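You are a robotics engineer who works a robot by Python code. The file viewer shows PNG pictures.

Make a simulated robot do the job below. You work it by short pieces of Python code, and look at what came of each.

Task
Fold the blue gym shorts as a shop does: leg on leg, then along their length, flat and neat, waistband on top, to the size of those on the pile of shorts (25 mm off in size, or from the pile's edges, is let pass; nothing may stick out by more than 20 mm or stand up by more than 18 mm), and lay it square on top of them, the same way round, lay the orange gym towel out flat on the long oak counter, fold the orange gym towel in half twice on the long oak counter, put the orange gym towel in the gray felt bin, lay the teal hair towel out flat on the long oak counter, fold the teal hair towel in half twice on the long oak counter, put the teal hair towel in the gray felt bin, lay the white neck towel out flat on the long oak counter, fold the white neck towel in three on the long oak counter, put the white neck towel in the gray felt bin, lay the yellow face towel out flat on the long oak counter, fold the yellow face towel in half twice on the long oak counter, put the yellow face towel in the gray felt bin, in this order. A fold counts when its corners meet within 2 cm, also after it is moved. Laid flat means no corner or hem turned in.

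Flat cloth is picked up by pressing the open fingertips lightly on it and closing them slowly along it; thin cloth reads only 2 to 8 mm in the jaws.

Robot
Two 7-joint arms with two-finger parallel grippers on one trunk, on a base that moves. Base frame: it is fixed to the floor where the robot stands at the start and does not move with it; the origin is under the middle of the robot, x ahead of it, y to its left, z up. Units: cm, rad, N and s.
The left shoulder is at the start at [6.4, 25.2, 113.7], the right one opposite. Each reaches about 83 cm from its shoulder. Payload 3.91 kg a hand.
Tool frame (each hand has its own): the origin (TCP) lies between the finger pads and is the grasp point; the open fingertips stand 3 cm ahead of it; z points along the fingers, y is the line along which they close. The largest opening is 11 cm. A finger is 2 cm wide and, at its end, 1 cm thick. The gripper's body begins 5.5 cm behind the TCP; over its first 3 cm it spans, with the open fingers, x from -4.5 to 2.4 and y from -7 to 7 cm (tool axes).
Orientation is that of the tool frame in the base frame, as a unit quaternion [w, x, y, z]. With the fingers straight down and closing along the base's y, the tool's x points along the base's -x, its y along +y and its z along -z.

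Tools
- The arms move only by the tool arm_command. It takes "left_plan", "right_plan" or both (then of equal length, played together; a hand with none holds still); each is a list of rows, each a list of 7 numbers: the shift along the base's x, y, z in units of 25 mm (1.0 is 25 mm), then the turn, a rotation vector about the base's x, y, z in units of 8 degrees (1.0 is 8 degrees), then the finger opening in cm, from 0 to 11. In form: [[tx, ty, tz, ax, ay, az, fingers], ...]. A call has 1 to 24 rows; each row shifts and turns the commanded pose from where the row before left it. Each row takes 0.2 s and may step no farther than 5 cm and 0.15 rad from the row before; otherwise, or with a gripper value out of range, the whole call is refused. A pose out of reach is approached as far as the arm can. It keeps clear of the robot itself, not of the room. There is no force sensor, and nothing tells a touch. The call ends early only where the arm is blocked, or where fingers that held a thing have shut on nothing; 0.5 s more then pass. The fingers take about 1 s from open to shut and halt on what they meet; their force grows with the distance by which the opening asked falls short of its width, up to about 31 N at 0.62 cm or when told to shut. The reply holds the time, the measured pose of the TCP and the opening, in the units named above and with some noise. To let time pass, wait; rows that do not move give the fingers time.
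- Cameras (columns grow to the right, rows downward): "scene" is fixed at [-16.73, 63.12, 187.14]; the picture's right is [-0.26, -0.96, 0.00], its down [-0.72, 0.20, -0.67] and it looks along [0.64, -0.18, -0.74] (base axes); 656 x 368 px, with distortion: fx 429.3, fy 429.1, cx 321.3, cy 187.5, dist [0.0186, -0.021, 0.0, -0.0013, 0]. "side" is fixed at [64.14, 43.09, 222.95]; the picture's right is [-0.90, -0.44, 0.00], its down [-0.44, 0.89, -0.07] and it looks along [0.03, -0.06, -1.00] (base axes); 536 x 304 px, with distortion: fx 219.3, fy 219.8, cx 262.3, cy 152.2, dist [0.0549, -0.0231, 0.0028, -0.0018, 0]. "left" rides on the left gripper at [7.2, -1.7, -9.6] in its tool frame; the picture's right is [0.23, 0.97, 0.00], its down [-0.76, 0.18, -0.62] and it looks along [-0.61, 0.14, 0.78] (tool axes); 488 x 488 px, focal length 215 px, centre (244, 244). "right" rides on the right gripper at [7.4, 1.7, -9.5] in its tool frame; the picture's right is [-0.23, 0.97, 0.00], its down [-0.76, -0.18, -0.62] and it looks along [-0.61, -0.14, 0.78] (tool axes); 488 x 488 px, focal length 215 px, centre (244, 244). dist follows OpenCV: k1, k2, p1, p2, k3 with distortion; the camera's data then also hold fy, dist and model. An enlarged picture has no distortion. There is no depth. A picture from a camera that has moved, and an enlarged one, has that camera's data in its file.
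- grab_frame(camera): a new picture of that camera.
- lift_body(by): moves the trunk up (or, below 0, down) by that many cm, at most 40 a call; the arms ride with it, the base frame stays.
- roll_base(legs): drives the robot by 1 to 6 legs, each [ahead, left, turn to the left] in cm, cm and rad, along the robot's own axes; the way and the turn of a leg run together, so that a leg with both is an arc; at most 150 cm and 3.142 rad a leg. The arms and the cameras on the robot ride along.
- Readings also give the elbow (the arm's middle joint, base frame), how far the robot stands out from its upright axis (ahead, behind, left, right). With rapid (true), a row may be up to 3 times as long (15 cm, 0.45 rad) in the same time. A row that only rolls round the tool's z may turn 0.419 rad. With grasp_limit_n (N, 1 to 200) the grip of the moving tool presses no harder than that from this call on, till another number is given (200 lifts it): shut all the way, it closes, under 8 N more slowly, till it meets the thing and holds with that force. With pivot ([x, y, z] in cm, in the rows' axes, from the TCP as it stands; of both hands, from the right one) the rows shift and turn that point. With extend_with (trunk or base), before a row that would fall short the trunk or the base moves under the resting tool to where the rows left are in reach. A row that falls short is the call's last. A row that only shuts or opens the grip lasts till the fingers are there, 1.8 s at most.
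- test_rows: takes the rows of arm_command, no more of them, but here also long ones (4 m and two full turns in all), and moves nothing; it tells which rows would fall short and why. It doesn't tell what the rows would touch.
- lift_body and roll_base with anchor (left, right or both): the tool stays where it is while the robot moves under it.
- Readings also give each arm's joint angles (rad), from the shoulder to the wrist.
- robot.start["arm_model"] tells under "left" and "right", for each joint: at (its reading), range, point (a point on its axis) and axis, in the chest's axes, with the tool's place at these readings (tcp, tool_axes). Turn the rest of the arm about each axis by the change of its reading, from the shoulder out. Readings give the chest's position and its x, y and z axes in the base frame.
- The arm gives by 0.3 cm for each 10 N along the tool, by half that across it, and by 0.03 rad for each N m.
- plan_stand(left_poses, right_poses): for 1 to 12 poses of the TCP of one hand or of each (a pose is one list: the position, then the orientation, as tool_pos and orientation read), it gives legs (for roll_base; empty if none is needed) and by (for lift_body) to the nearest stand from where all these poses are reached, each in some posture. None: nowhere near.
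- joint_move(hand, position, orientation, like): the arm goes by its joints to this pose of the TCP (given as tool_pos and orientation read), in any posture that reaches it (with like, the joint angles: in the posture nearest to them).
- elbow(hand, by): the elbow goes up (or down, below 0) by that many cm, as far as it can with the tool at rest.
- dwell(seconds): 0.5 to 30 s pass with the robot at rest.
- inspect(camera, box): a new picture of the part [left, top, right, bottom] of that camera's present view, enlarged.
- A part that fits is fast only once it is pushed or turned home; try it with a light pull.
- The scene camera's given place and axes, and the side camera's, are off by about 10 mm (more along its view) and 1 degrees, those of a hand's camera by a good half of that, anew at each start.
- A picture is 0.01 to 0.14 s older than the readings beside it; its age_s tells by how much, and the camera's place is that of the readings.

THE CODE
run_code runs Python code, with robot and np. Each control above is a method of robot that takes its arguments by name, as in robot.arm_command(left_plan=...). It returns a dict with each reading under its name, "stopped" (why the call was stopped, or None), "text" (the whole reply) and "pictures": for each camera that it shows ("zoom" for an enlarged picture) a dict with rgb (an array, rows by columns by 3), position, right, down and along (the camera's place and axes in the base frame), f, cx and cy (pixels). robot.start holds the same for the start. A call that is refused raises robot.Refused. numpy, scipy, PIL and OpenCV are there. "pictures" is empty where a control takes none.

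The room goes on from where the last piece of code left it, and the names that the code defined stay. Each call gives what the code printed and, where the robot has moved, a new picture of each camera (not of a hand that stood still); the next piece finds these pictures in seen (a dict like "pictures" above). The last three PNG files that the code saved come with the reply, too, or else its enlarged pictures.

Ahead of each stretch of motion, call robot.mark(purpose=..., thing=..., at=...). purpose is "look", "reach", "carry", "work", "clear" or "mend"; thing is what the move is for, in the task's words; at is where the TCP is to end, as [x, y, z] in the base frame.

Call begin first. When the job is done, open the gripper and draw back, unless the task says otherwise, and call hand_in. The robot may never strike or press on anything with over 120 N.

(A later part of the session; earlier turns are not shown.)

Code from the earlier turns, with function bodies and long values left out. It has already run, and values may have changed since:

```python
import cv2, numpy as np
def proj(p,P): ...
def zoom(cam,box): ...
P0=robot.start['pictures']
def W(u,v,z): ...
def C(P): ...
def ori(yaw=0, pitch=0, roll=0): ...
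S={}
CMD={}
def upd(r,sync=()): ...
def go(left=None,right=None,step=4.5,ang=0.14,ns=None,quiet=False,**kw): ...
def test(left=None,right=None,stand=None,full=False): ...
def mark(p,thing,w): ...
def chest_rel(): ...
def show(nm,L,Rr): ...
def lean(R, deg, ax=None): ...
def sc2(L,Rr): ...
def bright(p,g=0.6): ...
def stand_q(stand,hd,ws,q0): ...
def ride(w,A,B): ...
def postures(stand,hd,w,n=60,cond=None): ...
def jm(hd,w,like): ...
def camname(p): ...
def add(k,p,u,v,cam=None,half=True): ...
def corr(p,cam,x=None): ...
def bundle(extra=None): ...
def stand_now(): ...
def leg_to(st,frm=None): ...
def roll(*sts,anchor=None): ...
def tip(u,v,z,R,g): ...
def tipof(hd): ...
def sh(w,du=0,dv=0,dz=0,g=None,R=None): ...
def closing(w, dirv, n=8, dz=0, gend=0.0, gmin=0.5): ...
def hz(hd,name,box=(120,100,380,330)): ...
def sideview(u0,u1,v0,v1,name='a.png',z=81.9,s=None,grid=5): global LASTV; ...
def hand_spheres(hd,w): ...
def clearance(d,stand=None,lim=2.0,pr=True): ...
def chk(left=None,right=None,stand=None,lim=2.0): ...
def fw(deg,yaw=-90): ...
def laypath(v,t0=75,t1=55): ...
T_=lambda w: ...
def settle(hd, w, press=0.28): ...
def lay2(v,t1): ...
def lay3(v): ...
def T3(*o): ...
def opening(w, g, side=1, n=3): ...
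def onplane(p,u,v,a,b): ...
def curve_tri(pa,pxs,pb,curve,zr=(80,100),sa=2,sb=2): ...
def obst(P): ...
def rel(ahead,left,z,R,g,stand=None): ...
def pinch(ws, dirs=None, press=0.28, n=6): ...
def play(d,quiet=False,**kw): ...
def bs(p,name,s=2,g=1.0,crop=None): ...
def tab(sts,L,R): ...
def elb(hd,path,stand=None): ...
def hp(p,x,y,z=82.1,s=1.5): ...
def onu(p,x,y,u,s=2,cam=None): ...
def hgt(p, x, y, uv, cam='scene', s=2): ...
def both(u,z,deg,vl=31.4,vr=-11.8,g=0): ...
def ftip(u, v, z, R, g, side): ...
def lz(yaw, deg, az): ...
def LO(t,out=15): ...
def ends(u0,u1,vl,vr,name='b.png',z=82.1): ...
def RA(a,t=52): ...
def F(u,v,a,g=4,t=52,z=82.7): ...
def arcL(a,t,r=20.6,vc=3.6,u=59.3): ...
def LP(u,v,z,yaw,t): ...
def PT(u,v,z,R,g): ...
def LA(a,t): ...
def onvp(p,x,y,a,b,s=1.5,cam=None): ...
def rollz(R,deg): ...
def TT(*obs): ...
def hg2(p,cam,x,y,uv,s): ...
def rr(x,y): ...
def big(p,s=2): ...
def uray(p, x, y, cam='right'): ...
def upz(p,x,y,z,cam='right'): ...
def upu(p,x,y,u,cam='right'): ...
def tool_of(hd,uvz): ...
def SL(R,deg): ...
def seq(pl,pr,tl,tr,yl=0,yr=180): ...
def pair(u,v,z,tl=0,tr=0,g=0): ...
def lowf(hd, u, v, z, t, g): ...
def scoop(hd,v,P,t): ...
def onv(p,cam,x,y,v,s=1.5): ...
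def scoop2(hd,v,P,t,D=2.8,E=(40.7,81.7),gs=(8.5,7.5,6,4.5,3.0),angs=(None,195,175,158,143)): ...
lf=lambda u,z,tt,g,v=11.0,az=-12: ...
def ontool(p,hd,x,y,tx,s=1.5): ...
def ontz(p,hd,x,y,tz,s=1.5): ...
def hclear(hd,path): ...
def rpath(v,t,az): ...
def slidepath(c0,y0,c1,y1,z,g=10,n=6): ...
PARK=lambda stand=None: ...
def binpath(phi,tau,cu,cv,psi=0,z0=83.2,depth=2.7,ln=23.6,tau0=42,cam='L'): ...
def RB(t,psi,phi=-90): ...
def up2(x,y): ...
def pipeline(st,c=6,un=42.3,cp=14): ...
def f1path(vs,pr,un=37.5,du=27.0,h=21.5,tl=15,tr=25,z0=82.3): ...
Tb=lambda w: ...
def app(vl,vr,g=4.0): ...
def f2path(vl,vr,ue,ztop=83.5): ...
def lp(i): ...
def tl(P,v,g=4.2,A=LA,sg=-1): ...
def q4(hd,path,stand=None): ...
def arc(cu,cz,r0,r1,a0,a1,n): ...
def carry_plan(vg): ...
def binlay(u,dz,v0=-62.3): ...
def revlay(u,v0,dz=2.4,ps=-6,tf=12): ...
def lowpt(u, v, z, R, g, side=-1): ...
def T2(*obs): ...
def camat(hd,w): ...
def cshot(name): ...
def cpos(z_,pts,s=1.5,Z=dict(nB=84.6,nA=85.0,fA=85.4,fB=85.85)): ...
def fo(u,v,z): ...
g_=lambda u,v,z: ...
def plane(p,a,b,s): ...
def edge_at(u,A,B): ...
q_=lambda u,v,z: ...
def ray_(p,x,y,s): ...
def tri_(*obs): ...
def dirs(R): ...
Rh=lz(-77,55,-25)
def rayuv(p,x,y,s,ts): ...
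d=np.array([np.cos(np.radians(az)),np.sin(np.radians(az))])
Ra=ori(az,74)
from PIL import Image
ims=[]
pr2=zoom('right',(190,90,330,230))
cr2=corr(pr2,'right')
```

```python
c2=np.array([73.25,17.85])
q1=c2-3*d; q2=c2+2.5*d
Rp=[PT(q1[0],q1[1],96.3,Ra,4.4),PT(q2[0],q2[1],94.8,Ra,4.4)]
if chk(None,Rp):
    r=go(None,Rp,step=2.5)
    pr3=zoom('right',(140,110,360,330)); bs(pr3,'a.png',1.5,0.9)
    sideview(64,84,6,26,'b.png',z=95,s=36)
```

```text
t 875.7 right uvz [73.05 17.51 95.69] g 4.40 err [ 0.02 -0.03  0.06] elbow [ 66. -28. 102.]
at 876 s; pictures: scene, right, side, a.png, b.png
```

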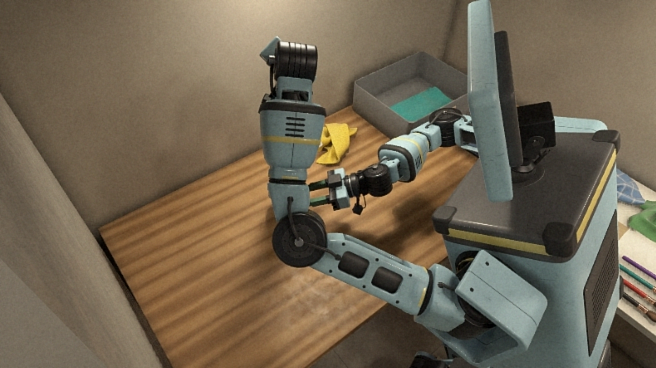

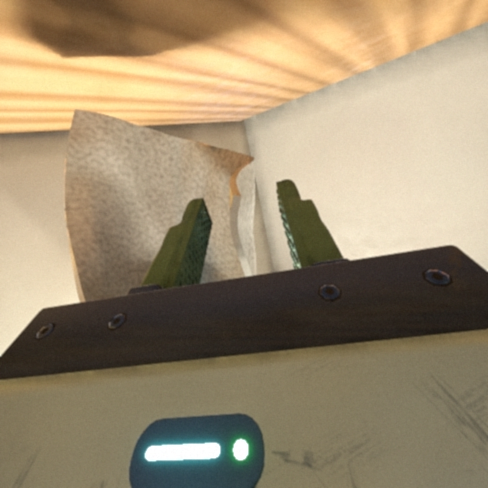

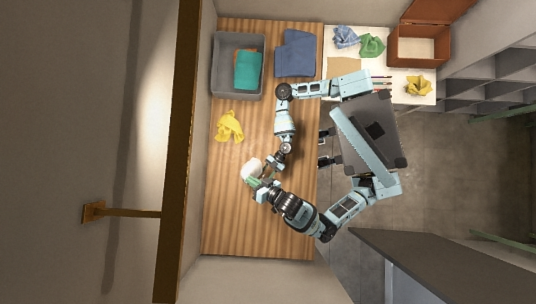

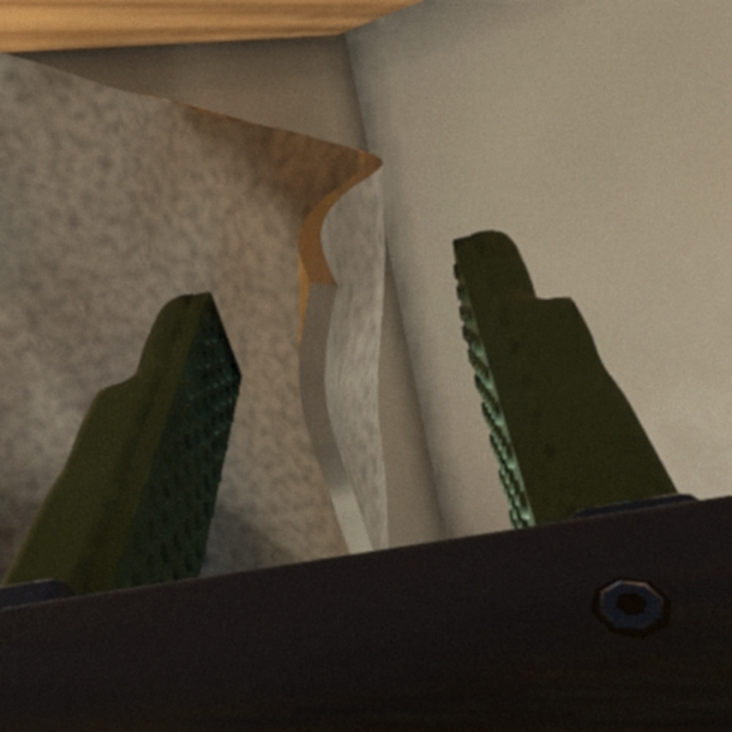

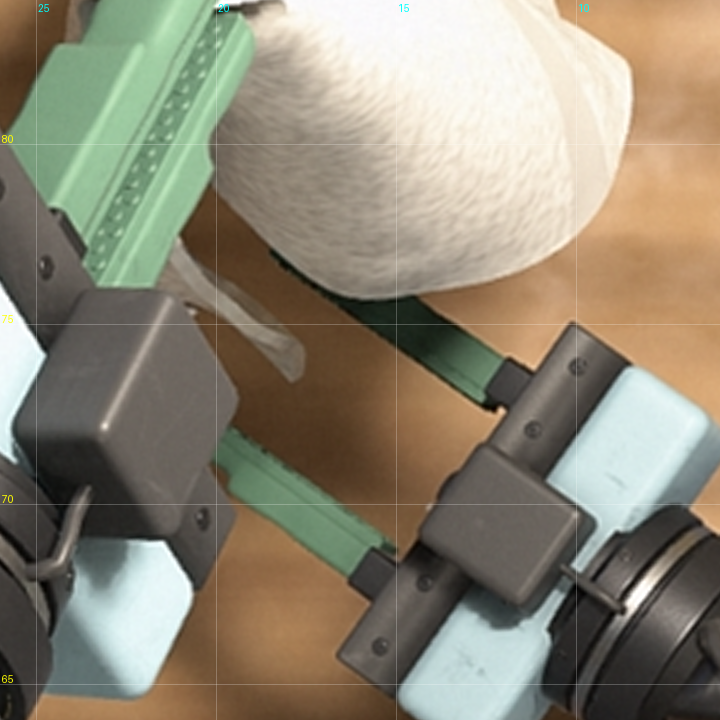

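```python
w=CMD['right']
r=go(None,[sh(w,g=2.5),sh(w,g=1.0),sh(w,g=0)])
print(dirs(RA(0,52)),dirs(RA(10,52)),dirs(LA(0,52)))
if 0.15<S['right_gripper_width']<0.9:
    Rp=[PT(72,13,101,ori(58,62),0),PT(71,6,111,ori(64,42),0),PT(72,1,122,ori(66,26),0)]
    Lp=[PT(81.5,23,129,Rh,0),PT(81,30,124,lz(-70,50,-20),0),PT(80,36,118,lz(-62,45,-15),0)]
    for a,b in zip(Lp,Rp): print(np.linalg.norm(a[0]+3*a[1][:,2]-b[0]-3*b[1][:,2]))
    print(chk(Lp,Rp))
```

```text
t 881.9 right uvz [73.08 17.52 95.67] g 0.35 err [ 0.05 -0.02  0.04] elbow [ 66. -28. 102.]
{'x': array([-0., -1., -0.]), 'y': array([-0.62,  0.  , -0.79]), 'z': array([ 0.79, -0.  , -0.62])} {'x': array([ 0.17, -0.98, -0.  ]), 'y': array([-0.61, -0.11, -0.79]), 'z': array([ 0.78,  0.14, -0.62])} {'x': array([-0.,  1., -0.]), 'y': array([0.62, 0.  , 0.79]), 'z': array([ 0.79, -0.  , -0.62])}
31.212978070027226
29.068883707497267
36.124783736376884
True
at 882 s; pictures: scene, right, side
```

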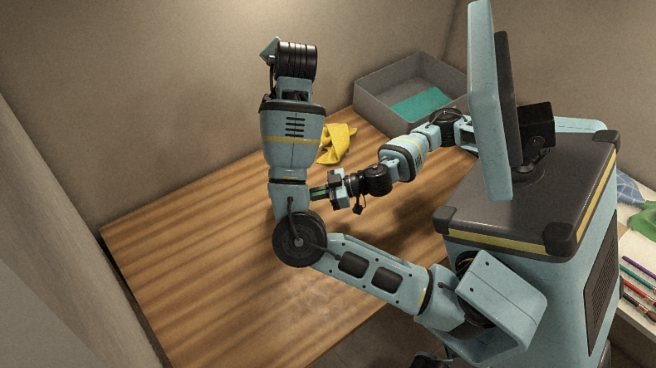

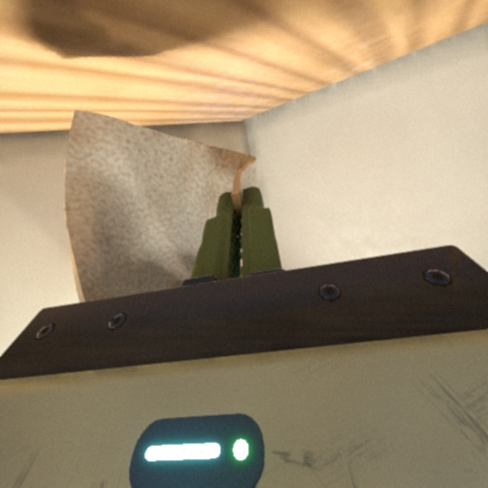

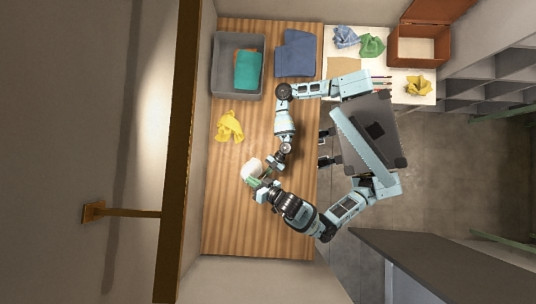

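```python
mark('work','white neck towel',Rp[-1])
r=go(Lp,Rp,step=3.5)
c=proj(P0['scene'],W(76,18,108))
ps=zoom('scene',(int(c[0]-90),int(c[1]-70),int(c[0]+90),int(c[1]+70))); bs(ps,'a.png',1.2,1.0)
sideview(55,100,-10,50,'b.png',z=110,s=14)
```

```text
t 884.5 left uvz [ 77.98  36.19 120.1 ] g 0.62 err [ 0.03 -0.36 -0.02] elbow [ 41.  47. 115.]
t 884.5 right uvz [ 7.1510e+01 -5.0000e-02  1.2486e+02] g 0.36 err [0.04 0.15 0.16] elbow [ 63. -35. 129.]
at 885 s; pictures: scene, right, left, side, a.png, b.png
```

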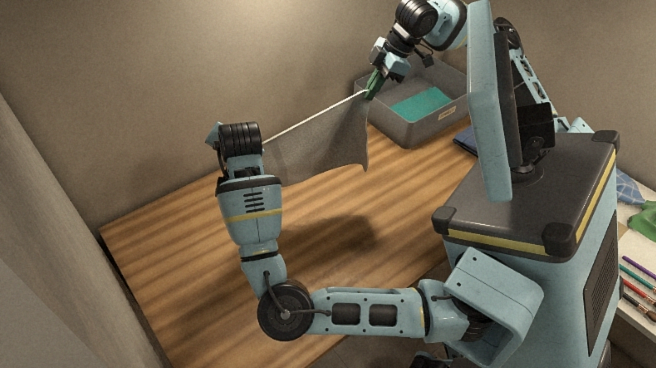

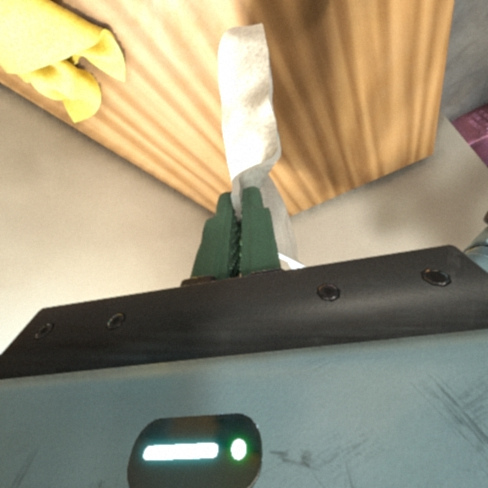

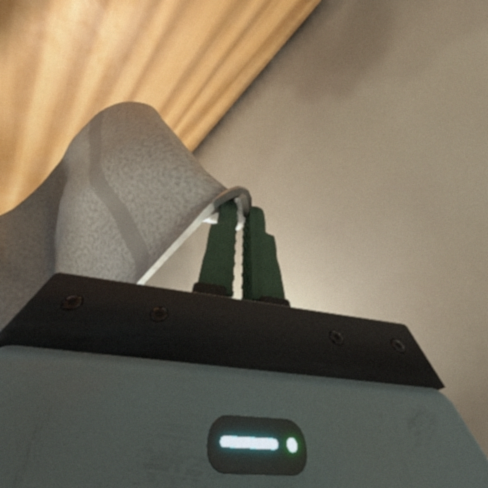

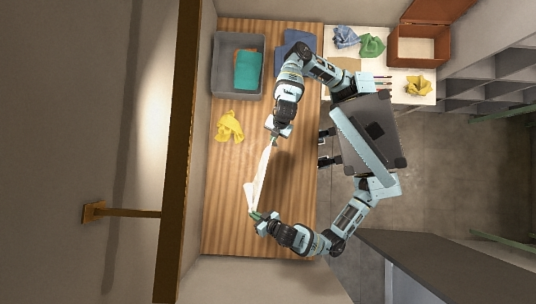

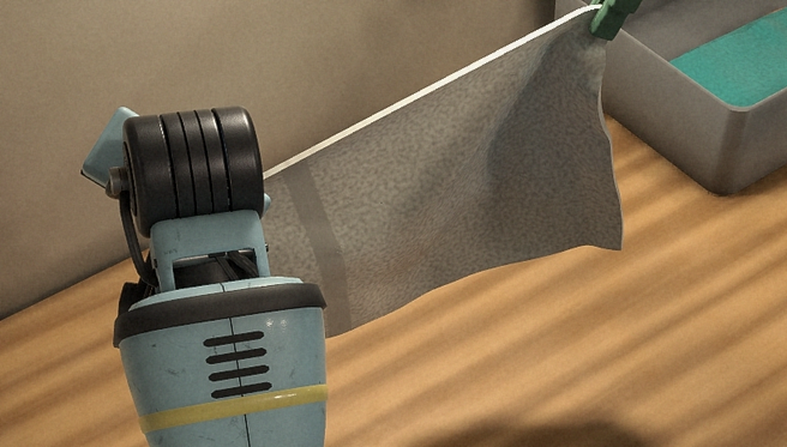

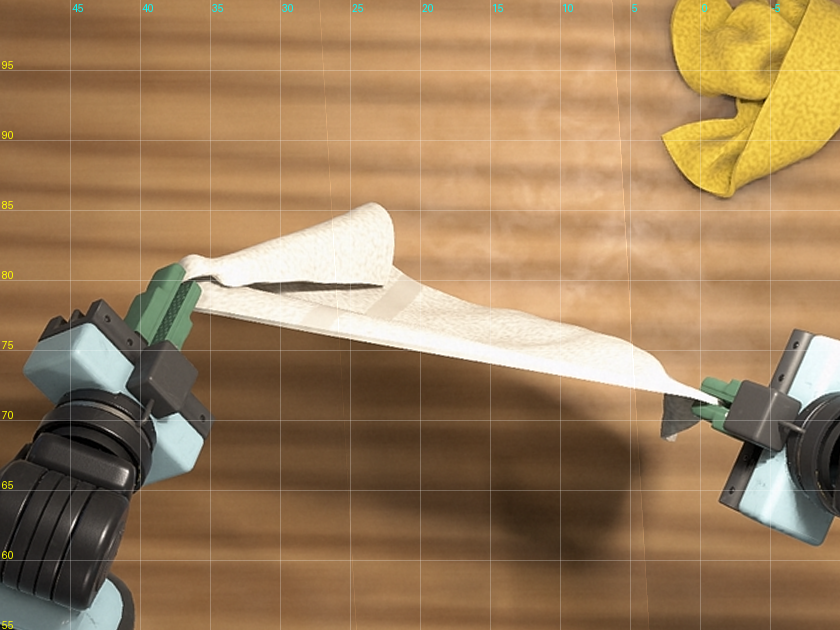

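```python
Rl2=lz(-60,35,-15)
Lp=[PT(80,31,112,lz(-62,40,-15),0),PT(80,25,104,Rl2,0)]
Rp=[PT(72,2.5,124,ori(56,24),0),PT(73,4,126,ori(42,22),0)]
for a,b in zip(Lp,Rp): print(np.linalg.norm(a[0]+3*a[1][:,2]-b[0]-3*b[1][:,2]))
Lp+=[sh(Lp[-1],g=2.5),sh(Lp[-1],g=5),PT(76,29,107,lz(-50,40,-15),5),PT(68,32,107,lz(-35,52,-30),4.4)]
Rp+=[Rp[-1],Rp[-1],PT(73,5,126.5,ori(30,22),0),PT(73,6,127,ori(15,22),0)]
if chk(Lp,Rp):
    mark('work','white neck towel',Lp[1])
    r=go(Lp,Rp,step=3.5)
    r=robot.dwell(seconds=2); upd(r)
    c=proj(P0['scene'],W(73,10,105))
    ps=zoom('scene',(int(c[0]-80),int(c[1]-70),int(c[0]+80),int(c[1]+70))); bs(ps,'a.png',1.2,1.0)
    sideview(55,95,-12,35,'b.png',z=103,s=16)
```

```text
31.94135250736888
31.208973068654473
t 890.8 left uvz [ 65.95  33.16 108.83] g 4.38 err [ 0.   -0.02 -0.02] elbow [ 27.  53. 109.]
t 890.8 right uvz [ 71.94   5.68 129.85] g 0.35 err [ 0.03 -0.02  0.07] elbow [ 59. -24. 136.]
at 893 s; pictures: scene, right, left, side, a.png, b.png
```

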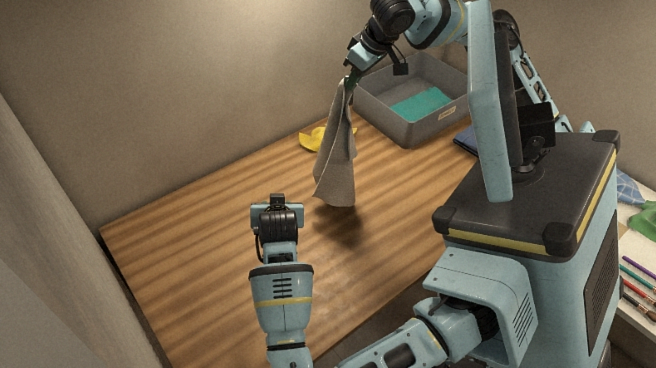

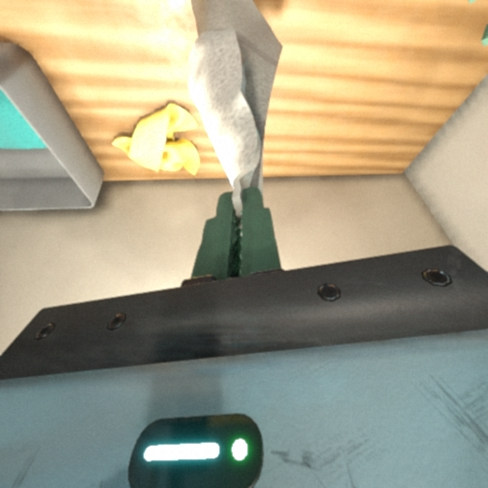

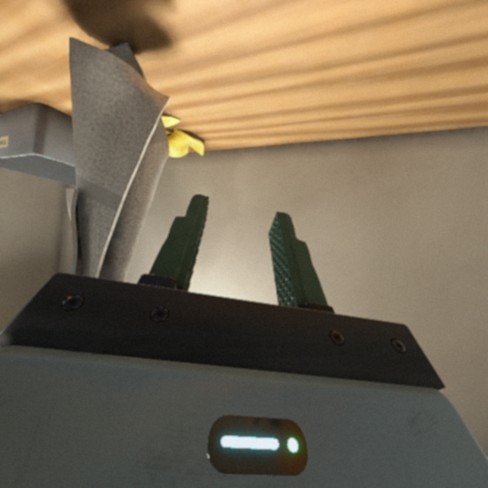

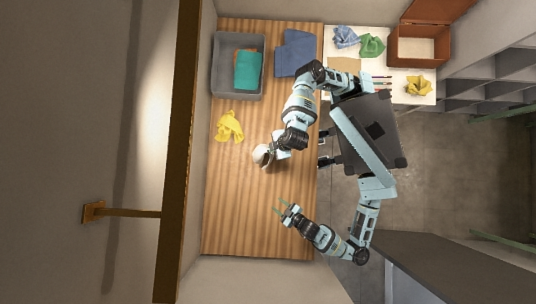

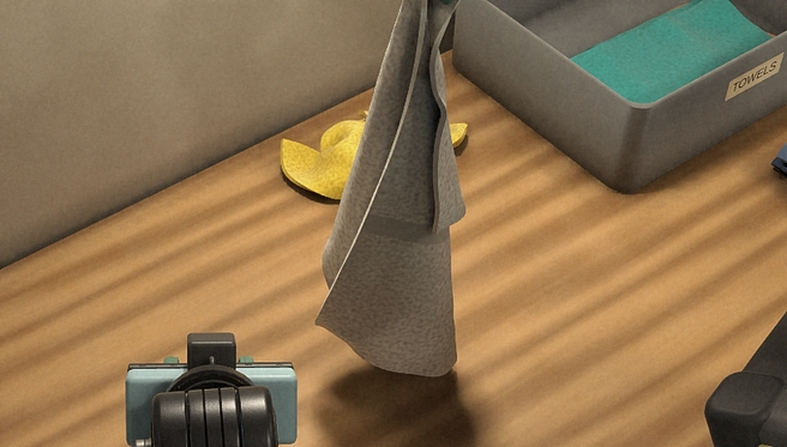

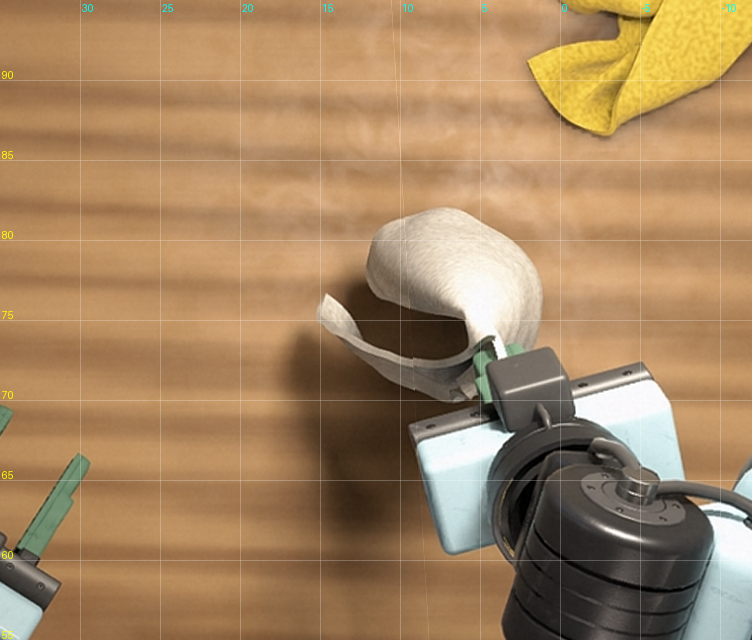

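```python
pl=zoom('left',(20,140,160,280)); bs(pl,'a.png',1.5,0.9)
c=proj(P0['scene'],W(69,5,106))
ps=zoom('scene',(int(c[0]-30),int(c[1]-35),int(c[0]+30),int(c[1]+30))); bs(ps,'b.png',2,0.8)
pr=zoom('right',(150,0,330,220)); bs(pr,'c.png',1.8,1.2)
print(pl['rgb'].shape,ps['rgb'].shape,pr['rgb'].shape)
```

```text
(488, 488, 3) (373, 656, 3) (488, 488, 3)
at 896 s; pictures: a.png, b.png, c.png
```

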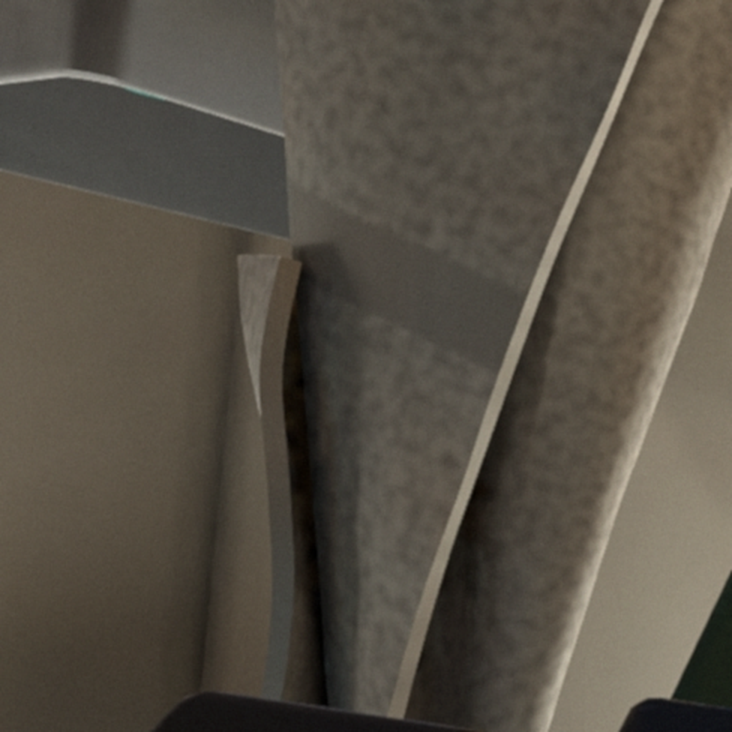

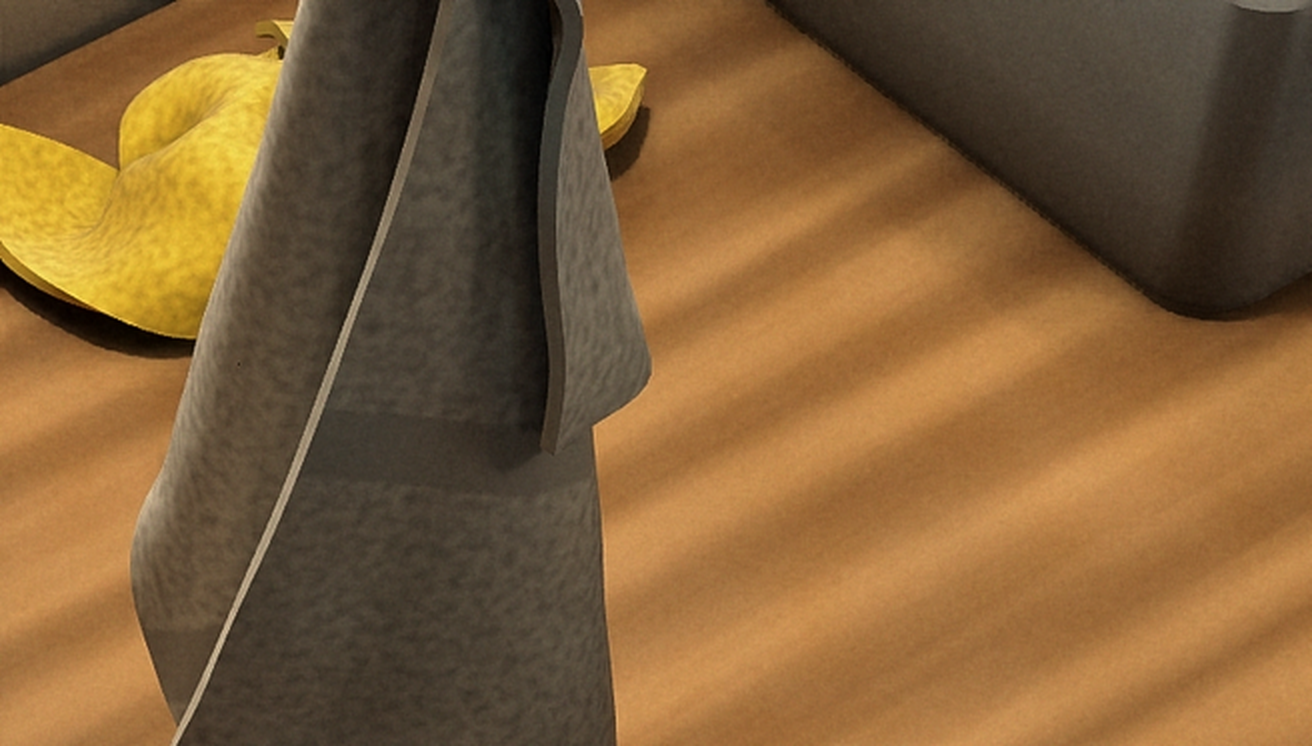

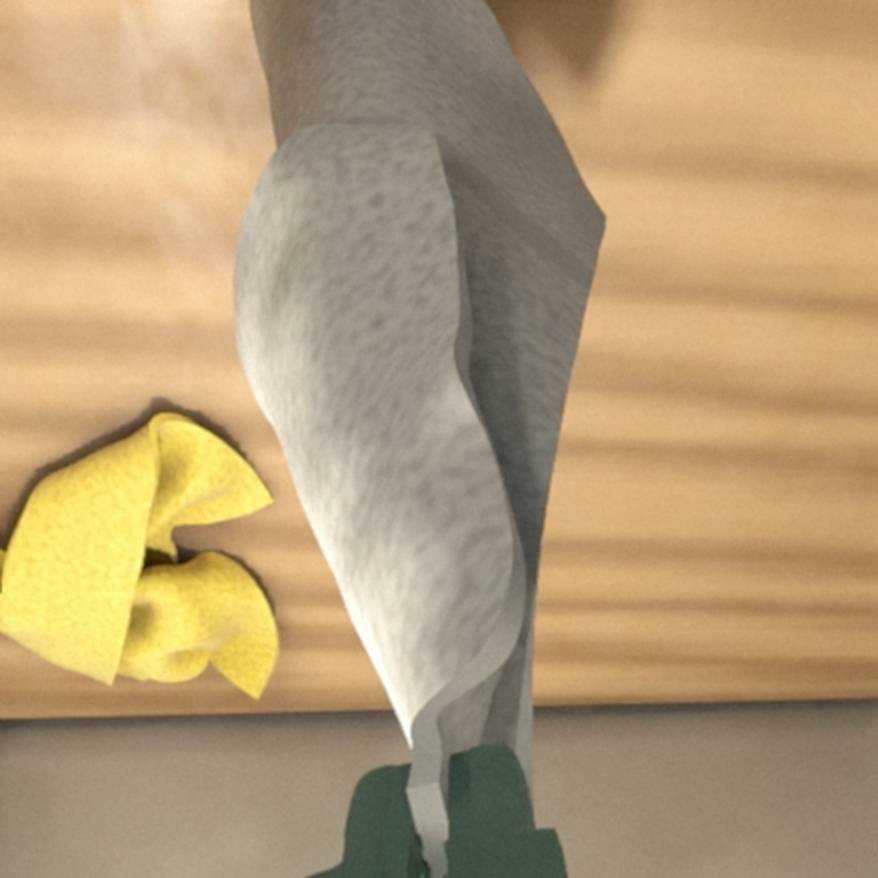

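```python
cl=corr(pl,'left');cs=corr(ps,'scene');cr=corr(pr,'right')
print('Q',tri_((cl,290,258,1.5),(cs,549,452,2),(cr,433,128,1.8)))
print('Q l+r',tri_((cl,290,258,1.5),(cr,433,128,1.8)))
print('bend',tri_((cs,650,375,2),(cr,272,160,1.8)))
print('edge pt',tri_((cs,600,420,2),(cr,350,124,1.8)))
print(C(cl['position']))
```

```text
Q (array([ 70.23,   7.  , 104.76]), [0.12, 0.36, 0.38])
Q l+r (array([ 70.32,   7.2 , 104.71]), [0.2, 0.2])
bend (array([ 71.18,   2.77, 104.23]), [0.24, 0.24])
edge pt (array([ 70.37,   4.99, 104.62]), [0.16, 0.16])
[ 54.86552842  38.43613967 108.80756668]
at 896 s; pictures: none, as the robot has not moved
```

```python
print('long edge',tri_((cs,322,410,2),(cl,530,298,1.5)))
az=-74; d=np.array([np.cos(np.radians(az)),np.sin(np.radians(az))])
Q=np.array([70.2,7.0])
La=ori(az,74)
q=Q-7*d
Lp=[PT(66.5,23,109,ori(-58,66),3.6),PT(q[0],q[1],108.8,La,3.2)]
if chk(Lp,None):
    mark('reach','white neck towel',Lp[-1])
    r=go(Lp,None)
    pl=zoom('left',(140,70,360,290)); bs(pl,'a.png',2,0.9)
    sideview(60,84,-4,22,'b.png',z=106,s=30)
```

```text
long edge (array([ 74.44,   9.92, 104.61]), [0.08, 0.08])
t 898.1 left uvz [ 67.47  16.37 109.63] g 3.18 err [-0.01 -0.13  0.  ] elbow [ 38.  47. 101.]
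at 899 s; pictures: scene, left, side, a.png, b.png
```

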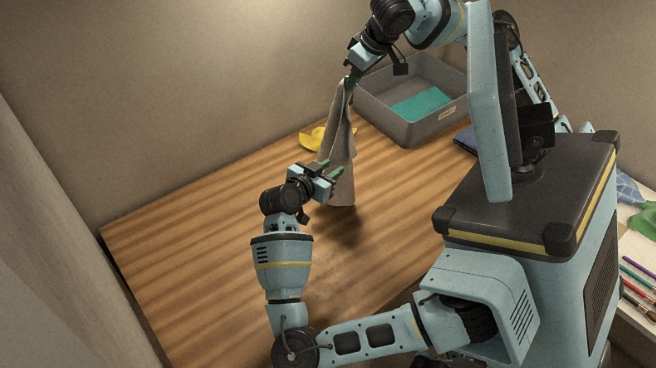

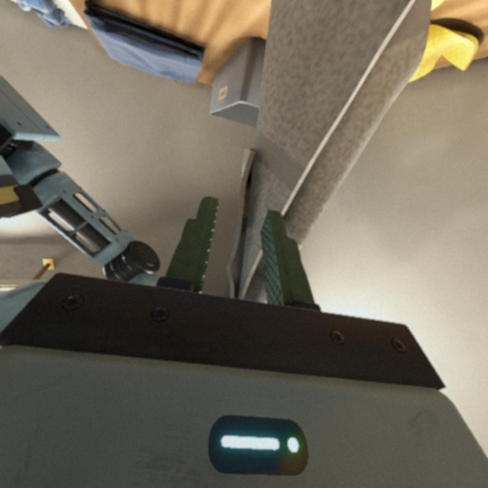

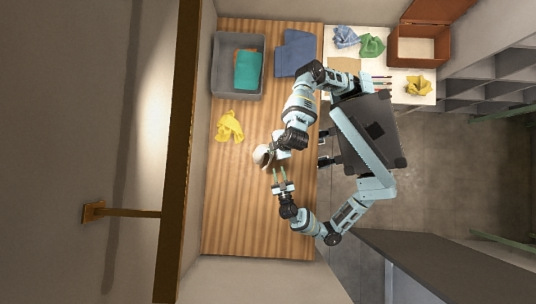

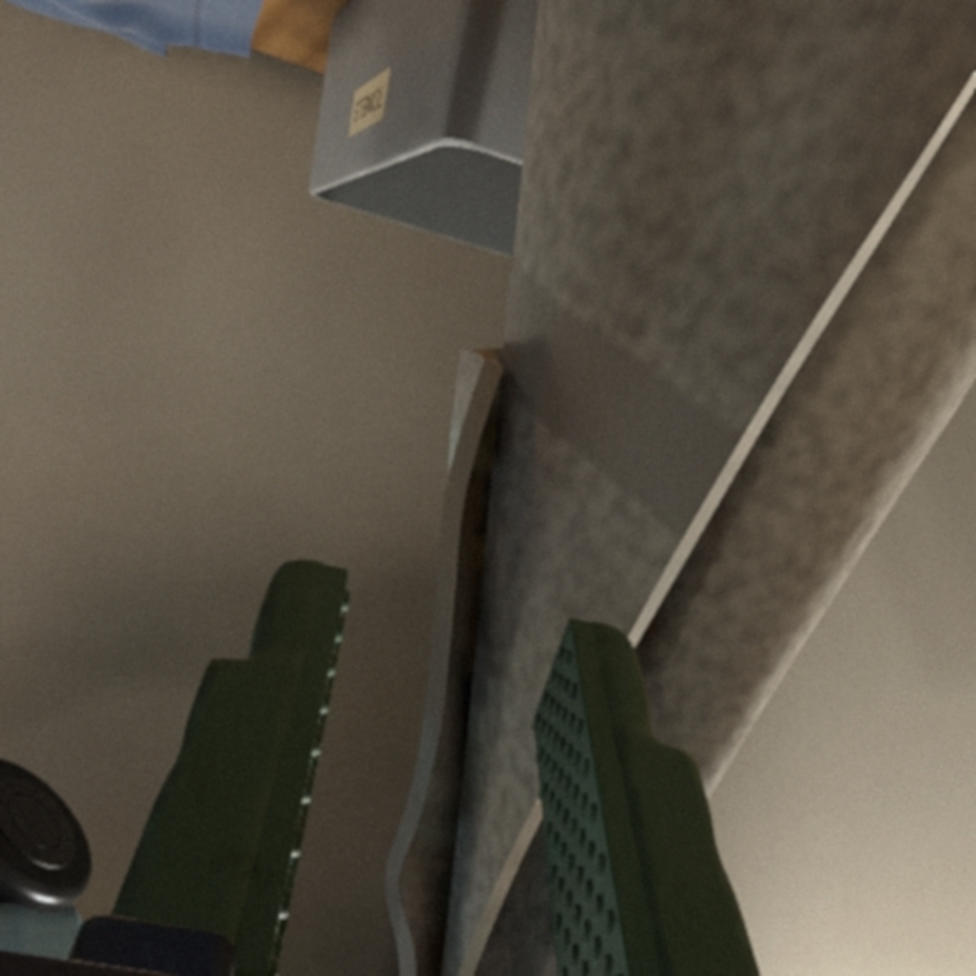

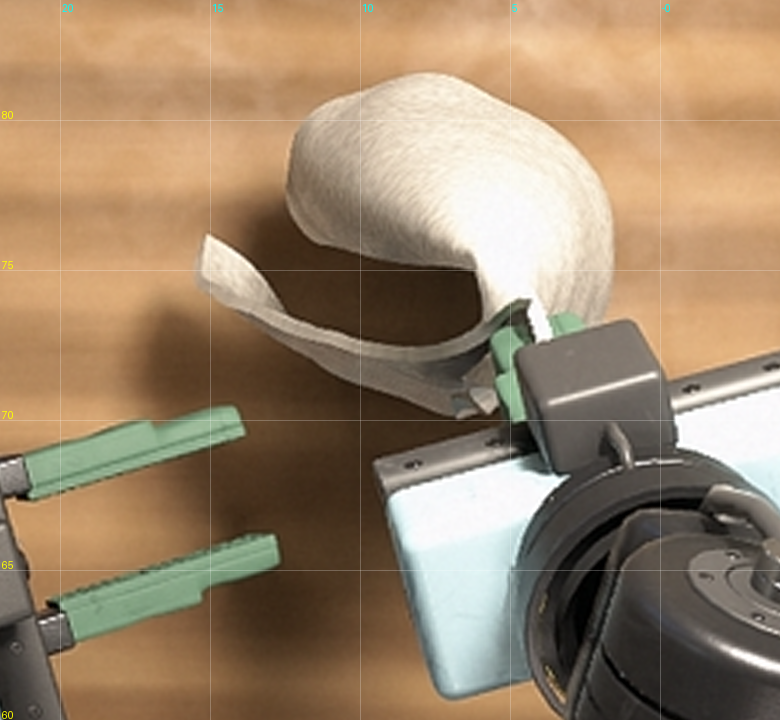

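```python
cl2=corr(pl,'left')
print('Q',tri_((cl2,492,362,2),(cs,549,452,2)), tri_((cl2,492,362,2),(cr,433,128,1.8)))
print(rayuv(cl2,492,362,2,(19,20,21,22)))
print(rayuv(cl2,460,480,2,(19,20,21,22)))
print(rayuv(cl2,445,600,2,(19,20,21,22)))
for px in [(492,362),(460,480),(445,600)]: print(ontz(cl2,'left',*px,10.7,2))
print('fingers',ontz(cl2,'left',347,570,2.8,2),ontz(cl2,'left',570,620,2.8,2))
print(dirs(La))
```

```text
Q (array([ 70.42,   6.53, 104.52]), [0.19, 0.19]) (array([ 70.43,   7.25, 104.64]), [0.1, 0.1])
[[69.6, 9.3, 104.7], [69.9, 8.3, 104.6], [70.3, 7.4, 104.6], [70.6, 6.5, 104.6]]
[[69.4, 9.3, 106.8], [69.8, 8.3, 106.9], [70.1, 7.4, 107.0], [70.5, 6.5, 107.1]]
[[69.5, 9.7, 109.1], [69.9, 8.7, 109.3], [70.2, 7.8, 109.5], [70.6, 6.9, 109.7]]
[ 2.17  0.21 10.7 ]
[-0.44  0.14 10.7 ]
[-3.47  0.47 10.7 ]
fingers [ 0.94 -1.82  2.8 ] [0.9  1.64 2.8 ]
{'x': array([-0.08,  0.26, -0.96]), 'y': array([0.96, 0.28, 0.  ]), 'z': array([ 0.26, -0.92, -0.28])}
at 899 s; pictures: none, as the robot has not moved
```

```python
La2=ori(-69,74)
Lp=[PT(68.4,9.0,107.3,La,3.2),PT(69.15,6.3,106.45,La,3.2),PT(68.85,5.4,106.2,ori(-72,74),3.2),PT(68.9,4.4,105.95,La2,3.2)]
if chk(Lp,None):
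    r=go(Lp,None,step=2.0)
    pl=zoom('left',(160,120,320,280)); bs(pl,'a.png',1.6,0.9)
    c=proj(P0['scene'],W(69,5,106))
    ps=zoom('scene',(int(c[0]-30),int(c[1]-30),int(c[0]+30),int(c[1]+20))); bs(ps,'b.png',1.5,0.8)
```

```text
t 902.0 left uvz [ 67.89   6.99 106.74] g 3.18 err [ 0.03 -0.11 -0.04] elbow [ 41.  44. 100.]
at 902 s; pictures: scene, left, side, a.png, b.png
```

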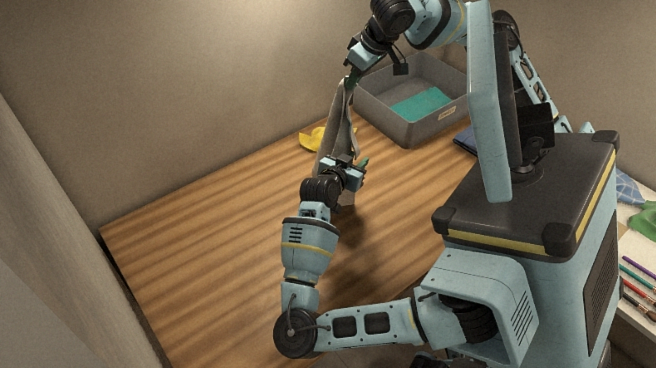

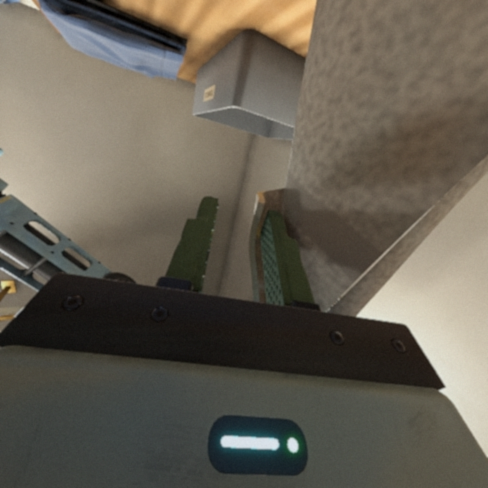

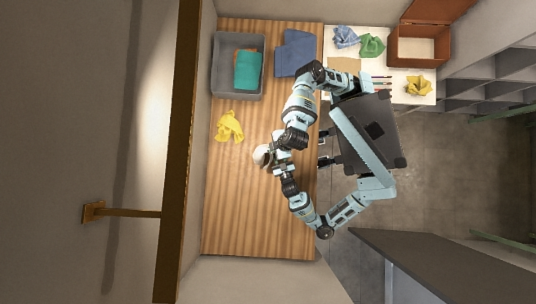

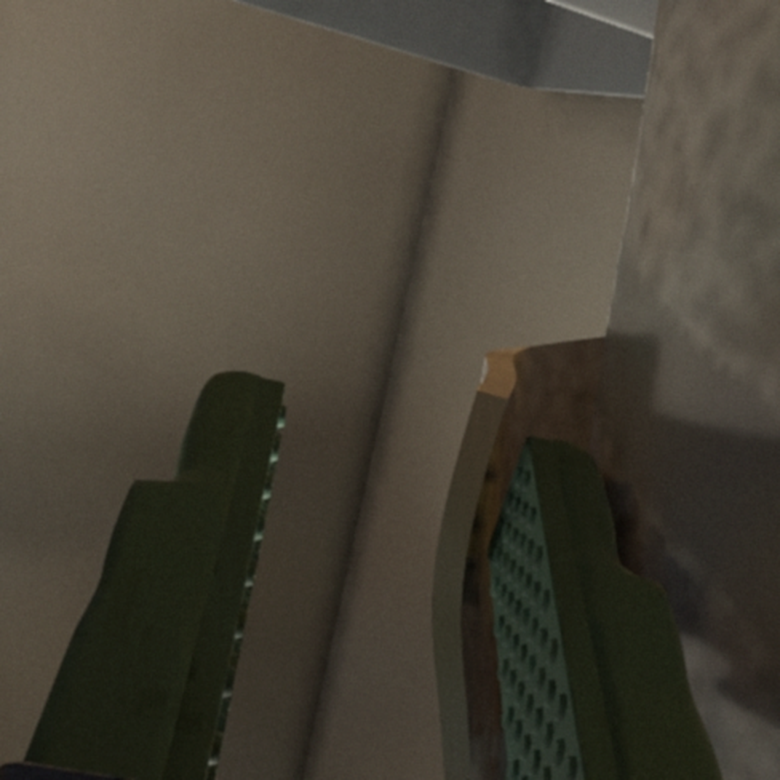

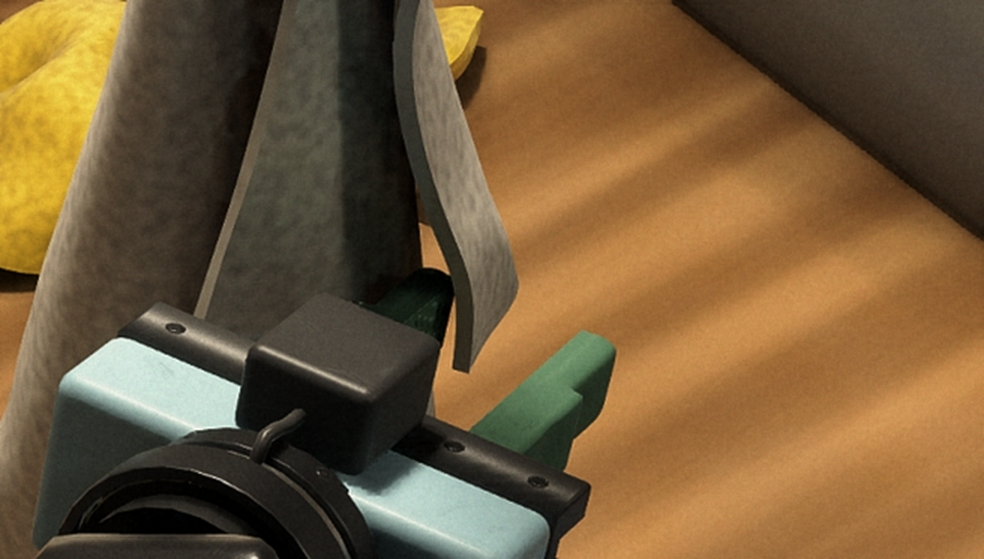

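```python
X=tri_((corr(pl,'left'),490,393,1.6),(corr(ps,'scene'),462,372,1.5)); print(X, tool_of('left',X[0]))
```

```text
(array([ 69.53,   4.92, 104.59]), [0.15, 0.15]) [1.4 0.8 3.1]
at 902 s; pictures: none, as the robot has not moved
```

```python
Lp=[PT(68.0,4.3,105.95,ori(-72,74),3.2),PT(67.0,4.2,105.95,ori(-75,74),3.2)]
def look2(u=68,v=5,z=106):
    global pl,ps
    pl=zoom('left',(160,120,320,280)); bs(pl,'a.png',1.6,0.9)
    c=proj(P0['scene'],W(u,v,z))
    ps=zoom('scene',(int(c[0]-30),int(c[1]-30),int(c[0]+30),int(c[1]+20))); bs(ps,'b.png',1.5,0.8)
if chk(Lp,None):
    r=go(Lp,None,step=0.7)
    look2()
```

```text
t 906.0 left uvz [ 66.29   6.86 106.72] g 3.18 err [ 0.03 -0.13 -0.06] elbow [ 41.  44. 100.]
at 906 s; pictures: scene, left, side, a.png, b.png
```

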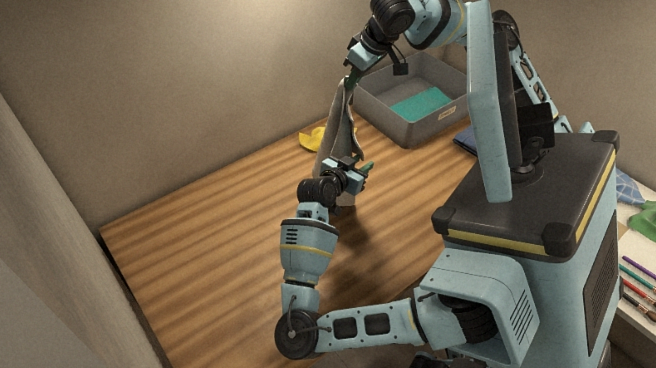

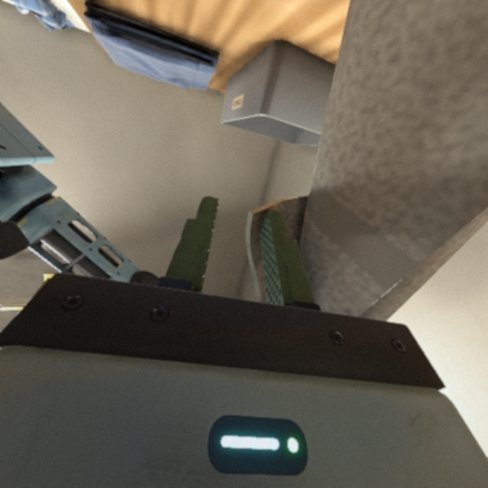

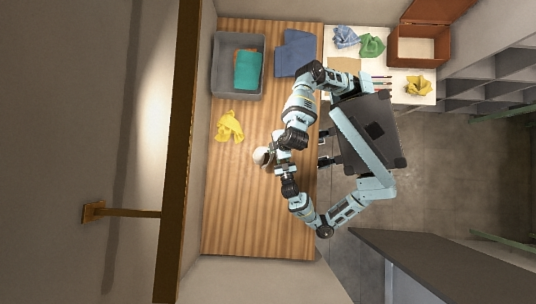

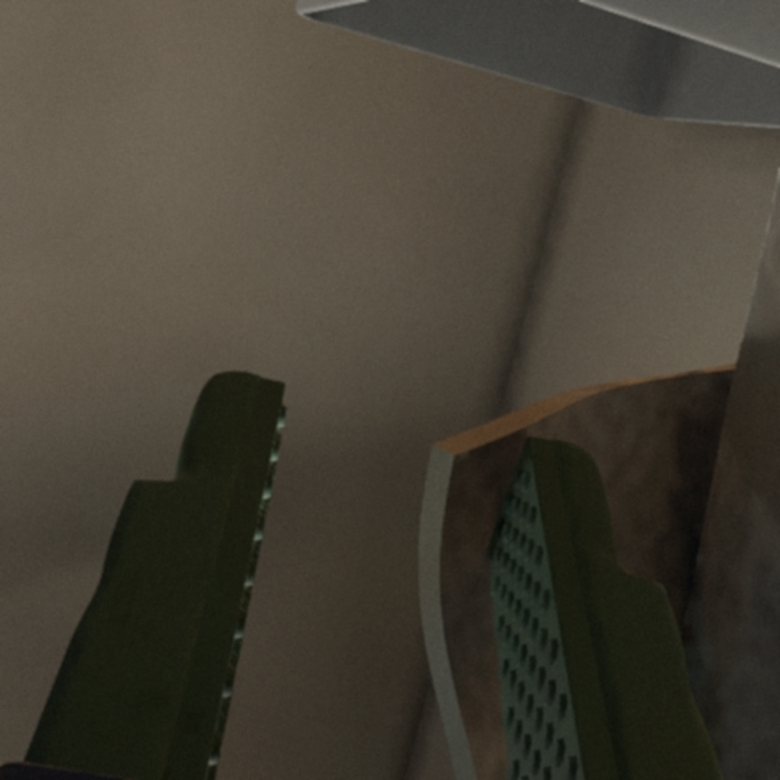

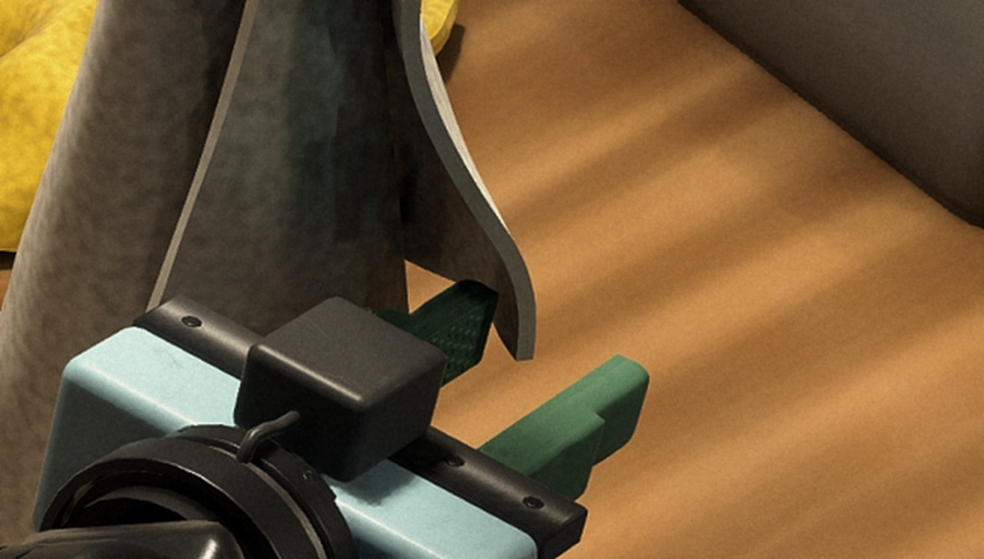

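```python
cl,cs=corr(pl,'left'),corr(ps,'scene')
X=tri_((cl,443,450,1.6),(cs,524,359,1.5)); print(X, tool_of('left',X[0]))
X2=tri_((cl,700,370,1.6),(cs,420,268,1.5)); print(X2, tool_of('left',X2[0]))
X3=tri_((cl,600,387,1.6),(cs,465,282,1.5)); print(X3, tool_of('left',X3[0]))
pr=zoom('right',(150,0,330,220)); bs(pr,'c.png',1.5,1.2)
sideview(60,84,-6,20,'b.png',z=105,s=28)
```

```text
(array([ 67.4 ,   4.2 , 105.54]), [0.17, 0.17]) [0.4 0.4 3.2]
(array([ 72.25,   2.92, 104.04]), [0.04, 0.04]) [1.1 4.7 6. ]
(array([ 70.68,   2.79, 104.62]), [0.1, 0.1]) [0.6 3.2 5.6]
at 907 s; pictures: c.png, b.png
```

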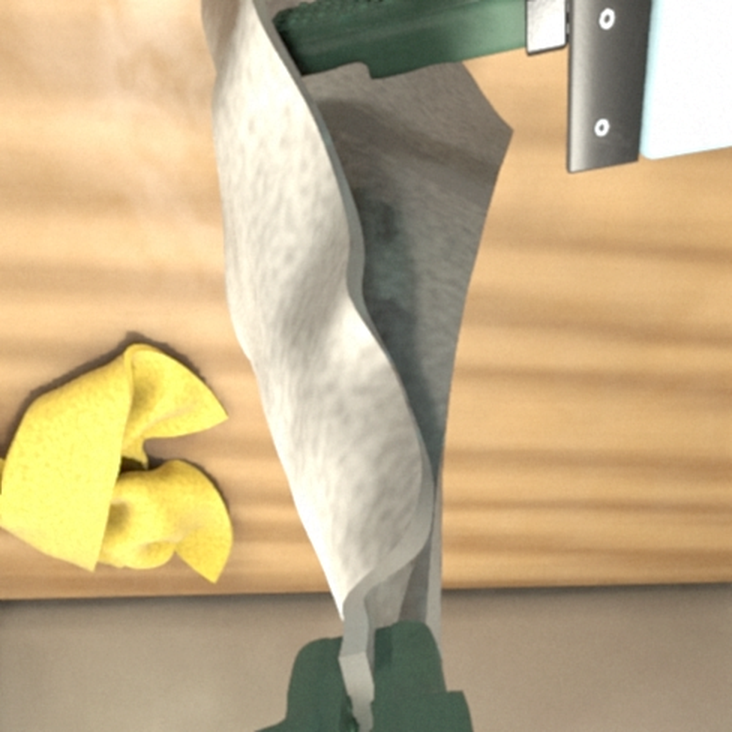

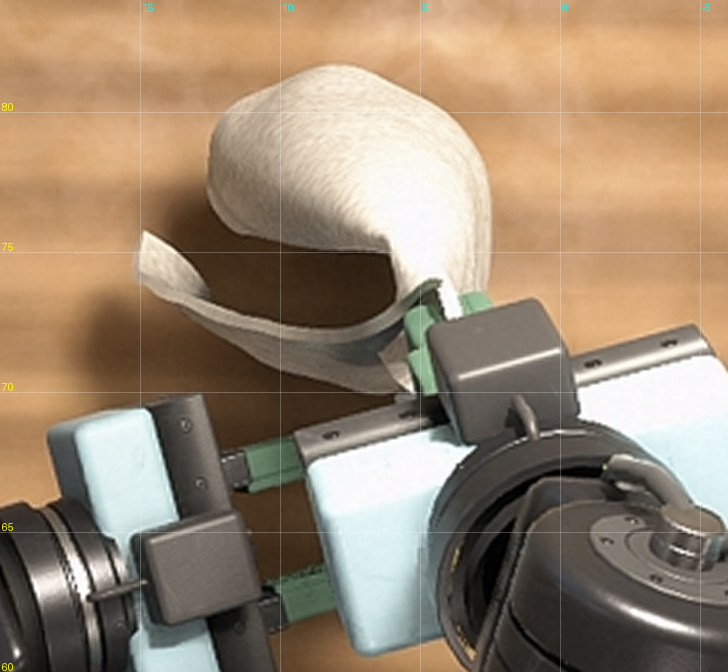

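```python
def fpose(pu,pv,z,az,g,pitch=74):
    R=ori(az,pitch); n=np.array([-np.sin(np.radians(az)),np.cos(np.radians(az))])
    return PT(pu-g/2*n[0],pv-g/2*n[1],z,R,g)
print(C(fpose(68.55,4.6,105.95,-75,3.2)[0]),C(CMD['left'][0]))
Lp=[fpose(68.7,4.5,106.0,-58,3.2),fpose(69.2,4.3,106.1,-42,3.2),fpose(70.2,3.9,106.2,-32,3.2),fpose(71.2,3.4,106.2,-30,3.2)]
print(test(Lp,None))
if chk(Lp,None):
    r=go(Lp,None,step=0.8)
    look2(69,3,106)
```

```text
[ 66.25814018   6.97141202 106.77691207] [ 66.2536215    6.98552249 106.77691207]
every row is in reach
t 909.3 left uvz [ 67.91   3.38 107.03] g 3.18 err [ 0.01 -0.08  0.  ] elbow [44. 37. 96.]
at 909 s; pictures: scene, left, side, a.png, b.png
```

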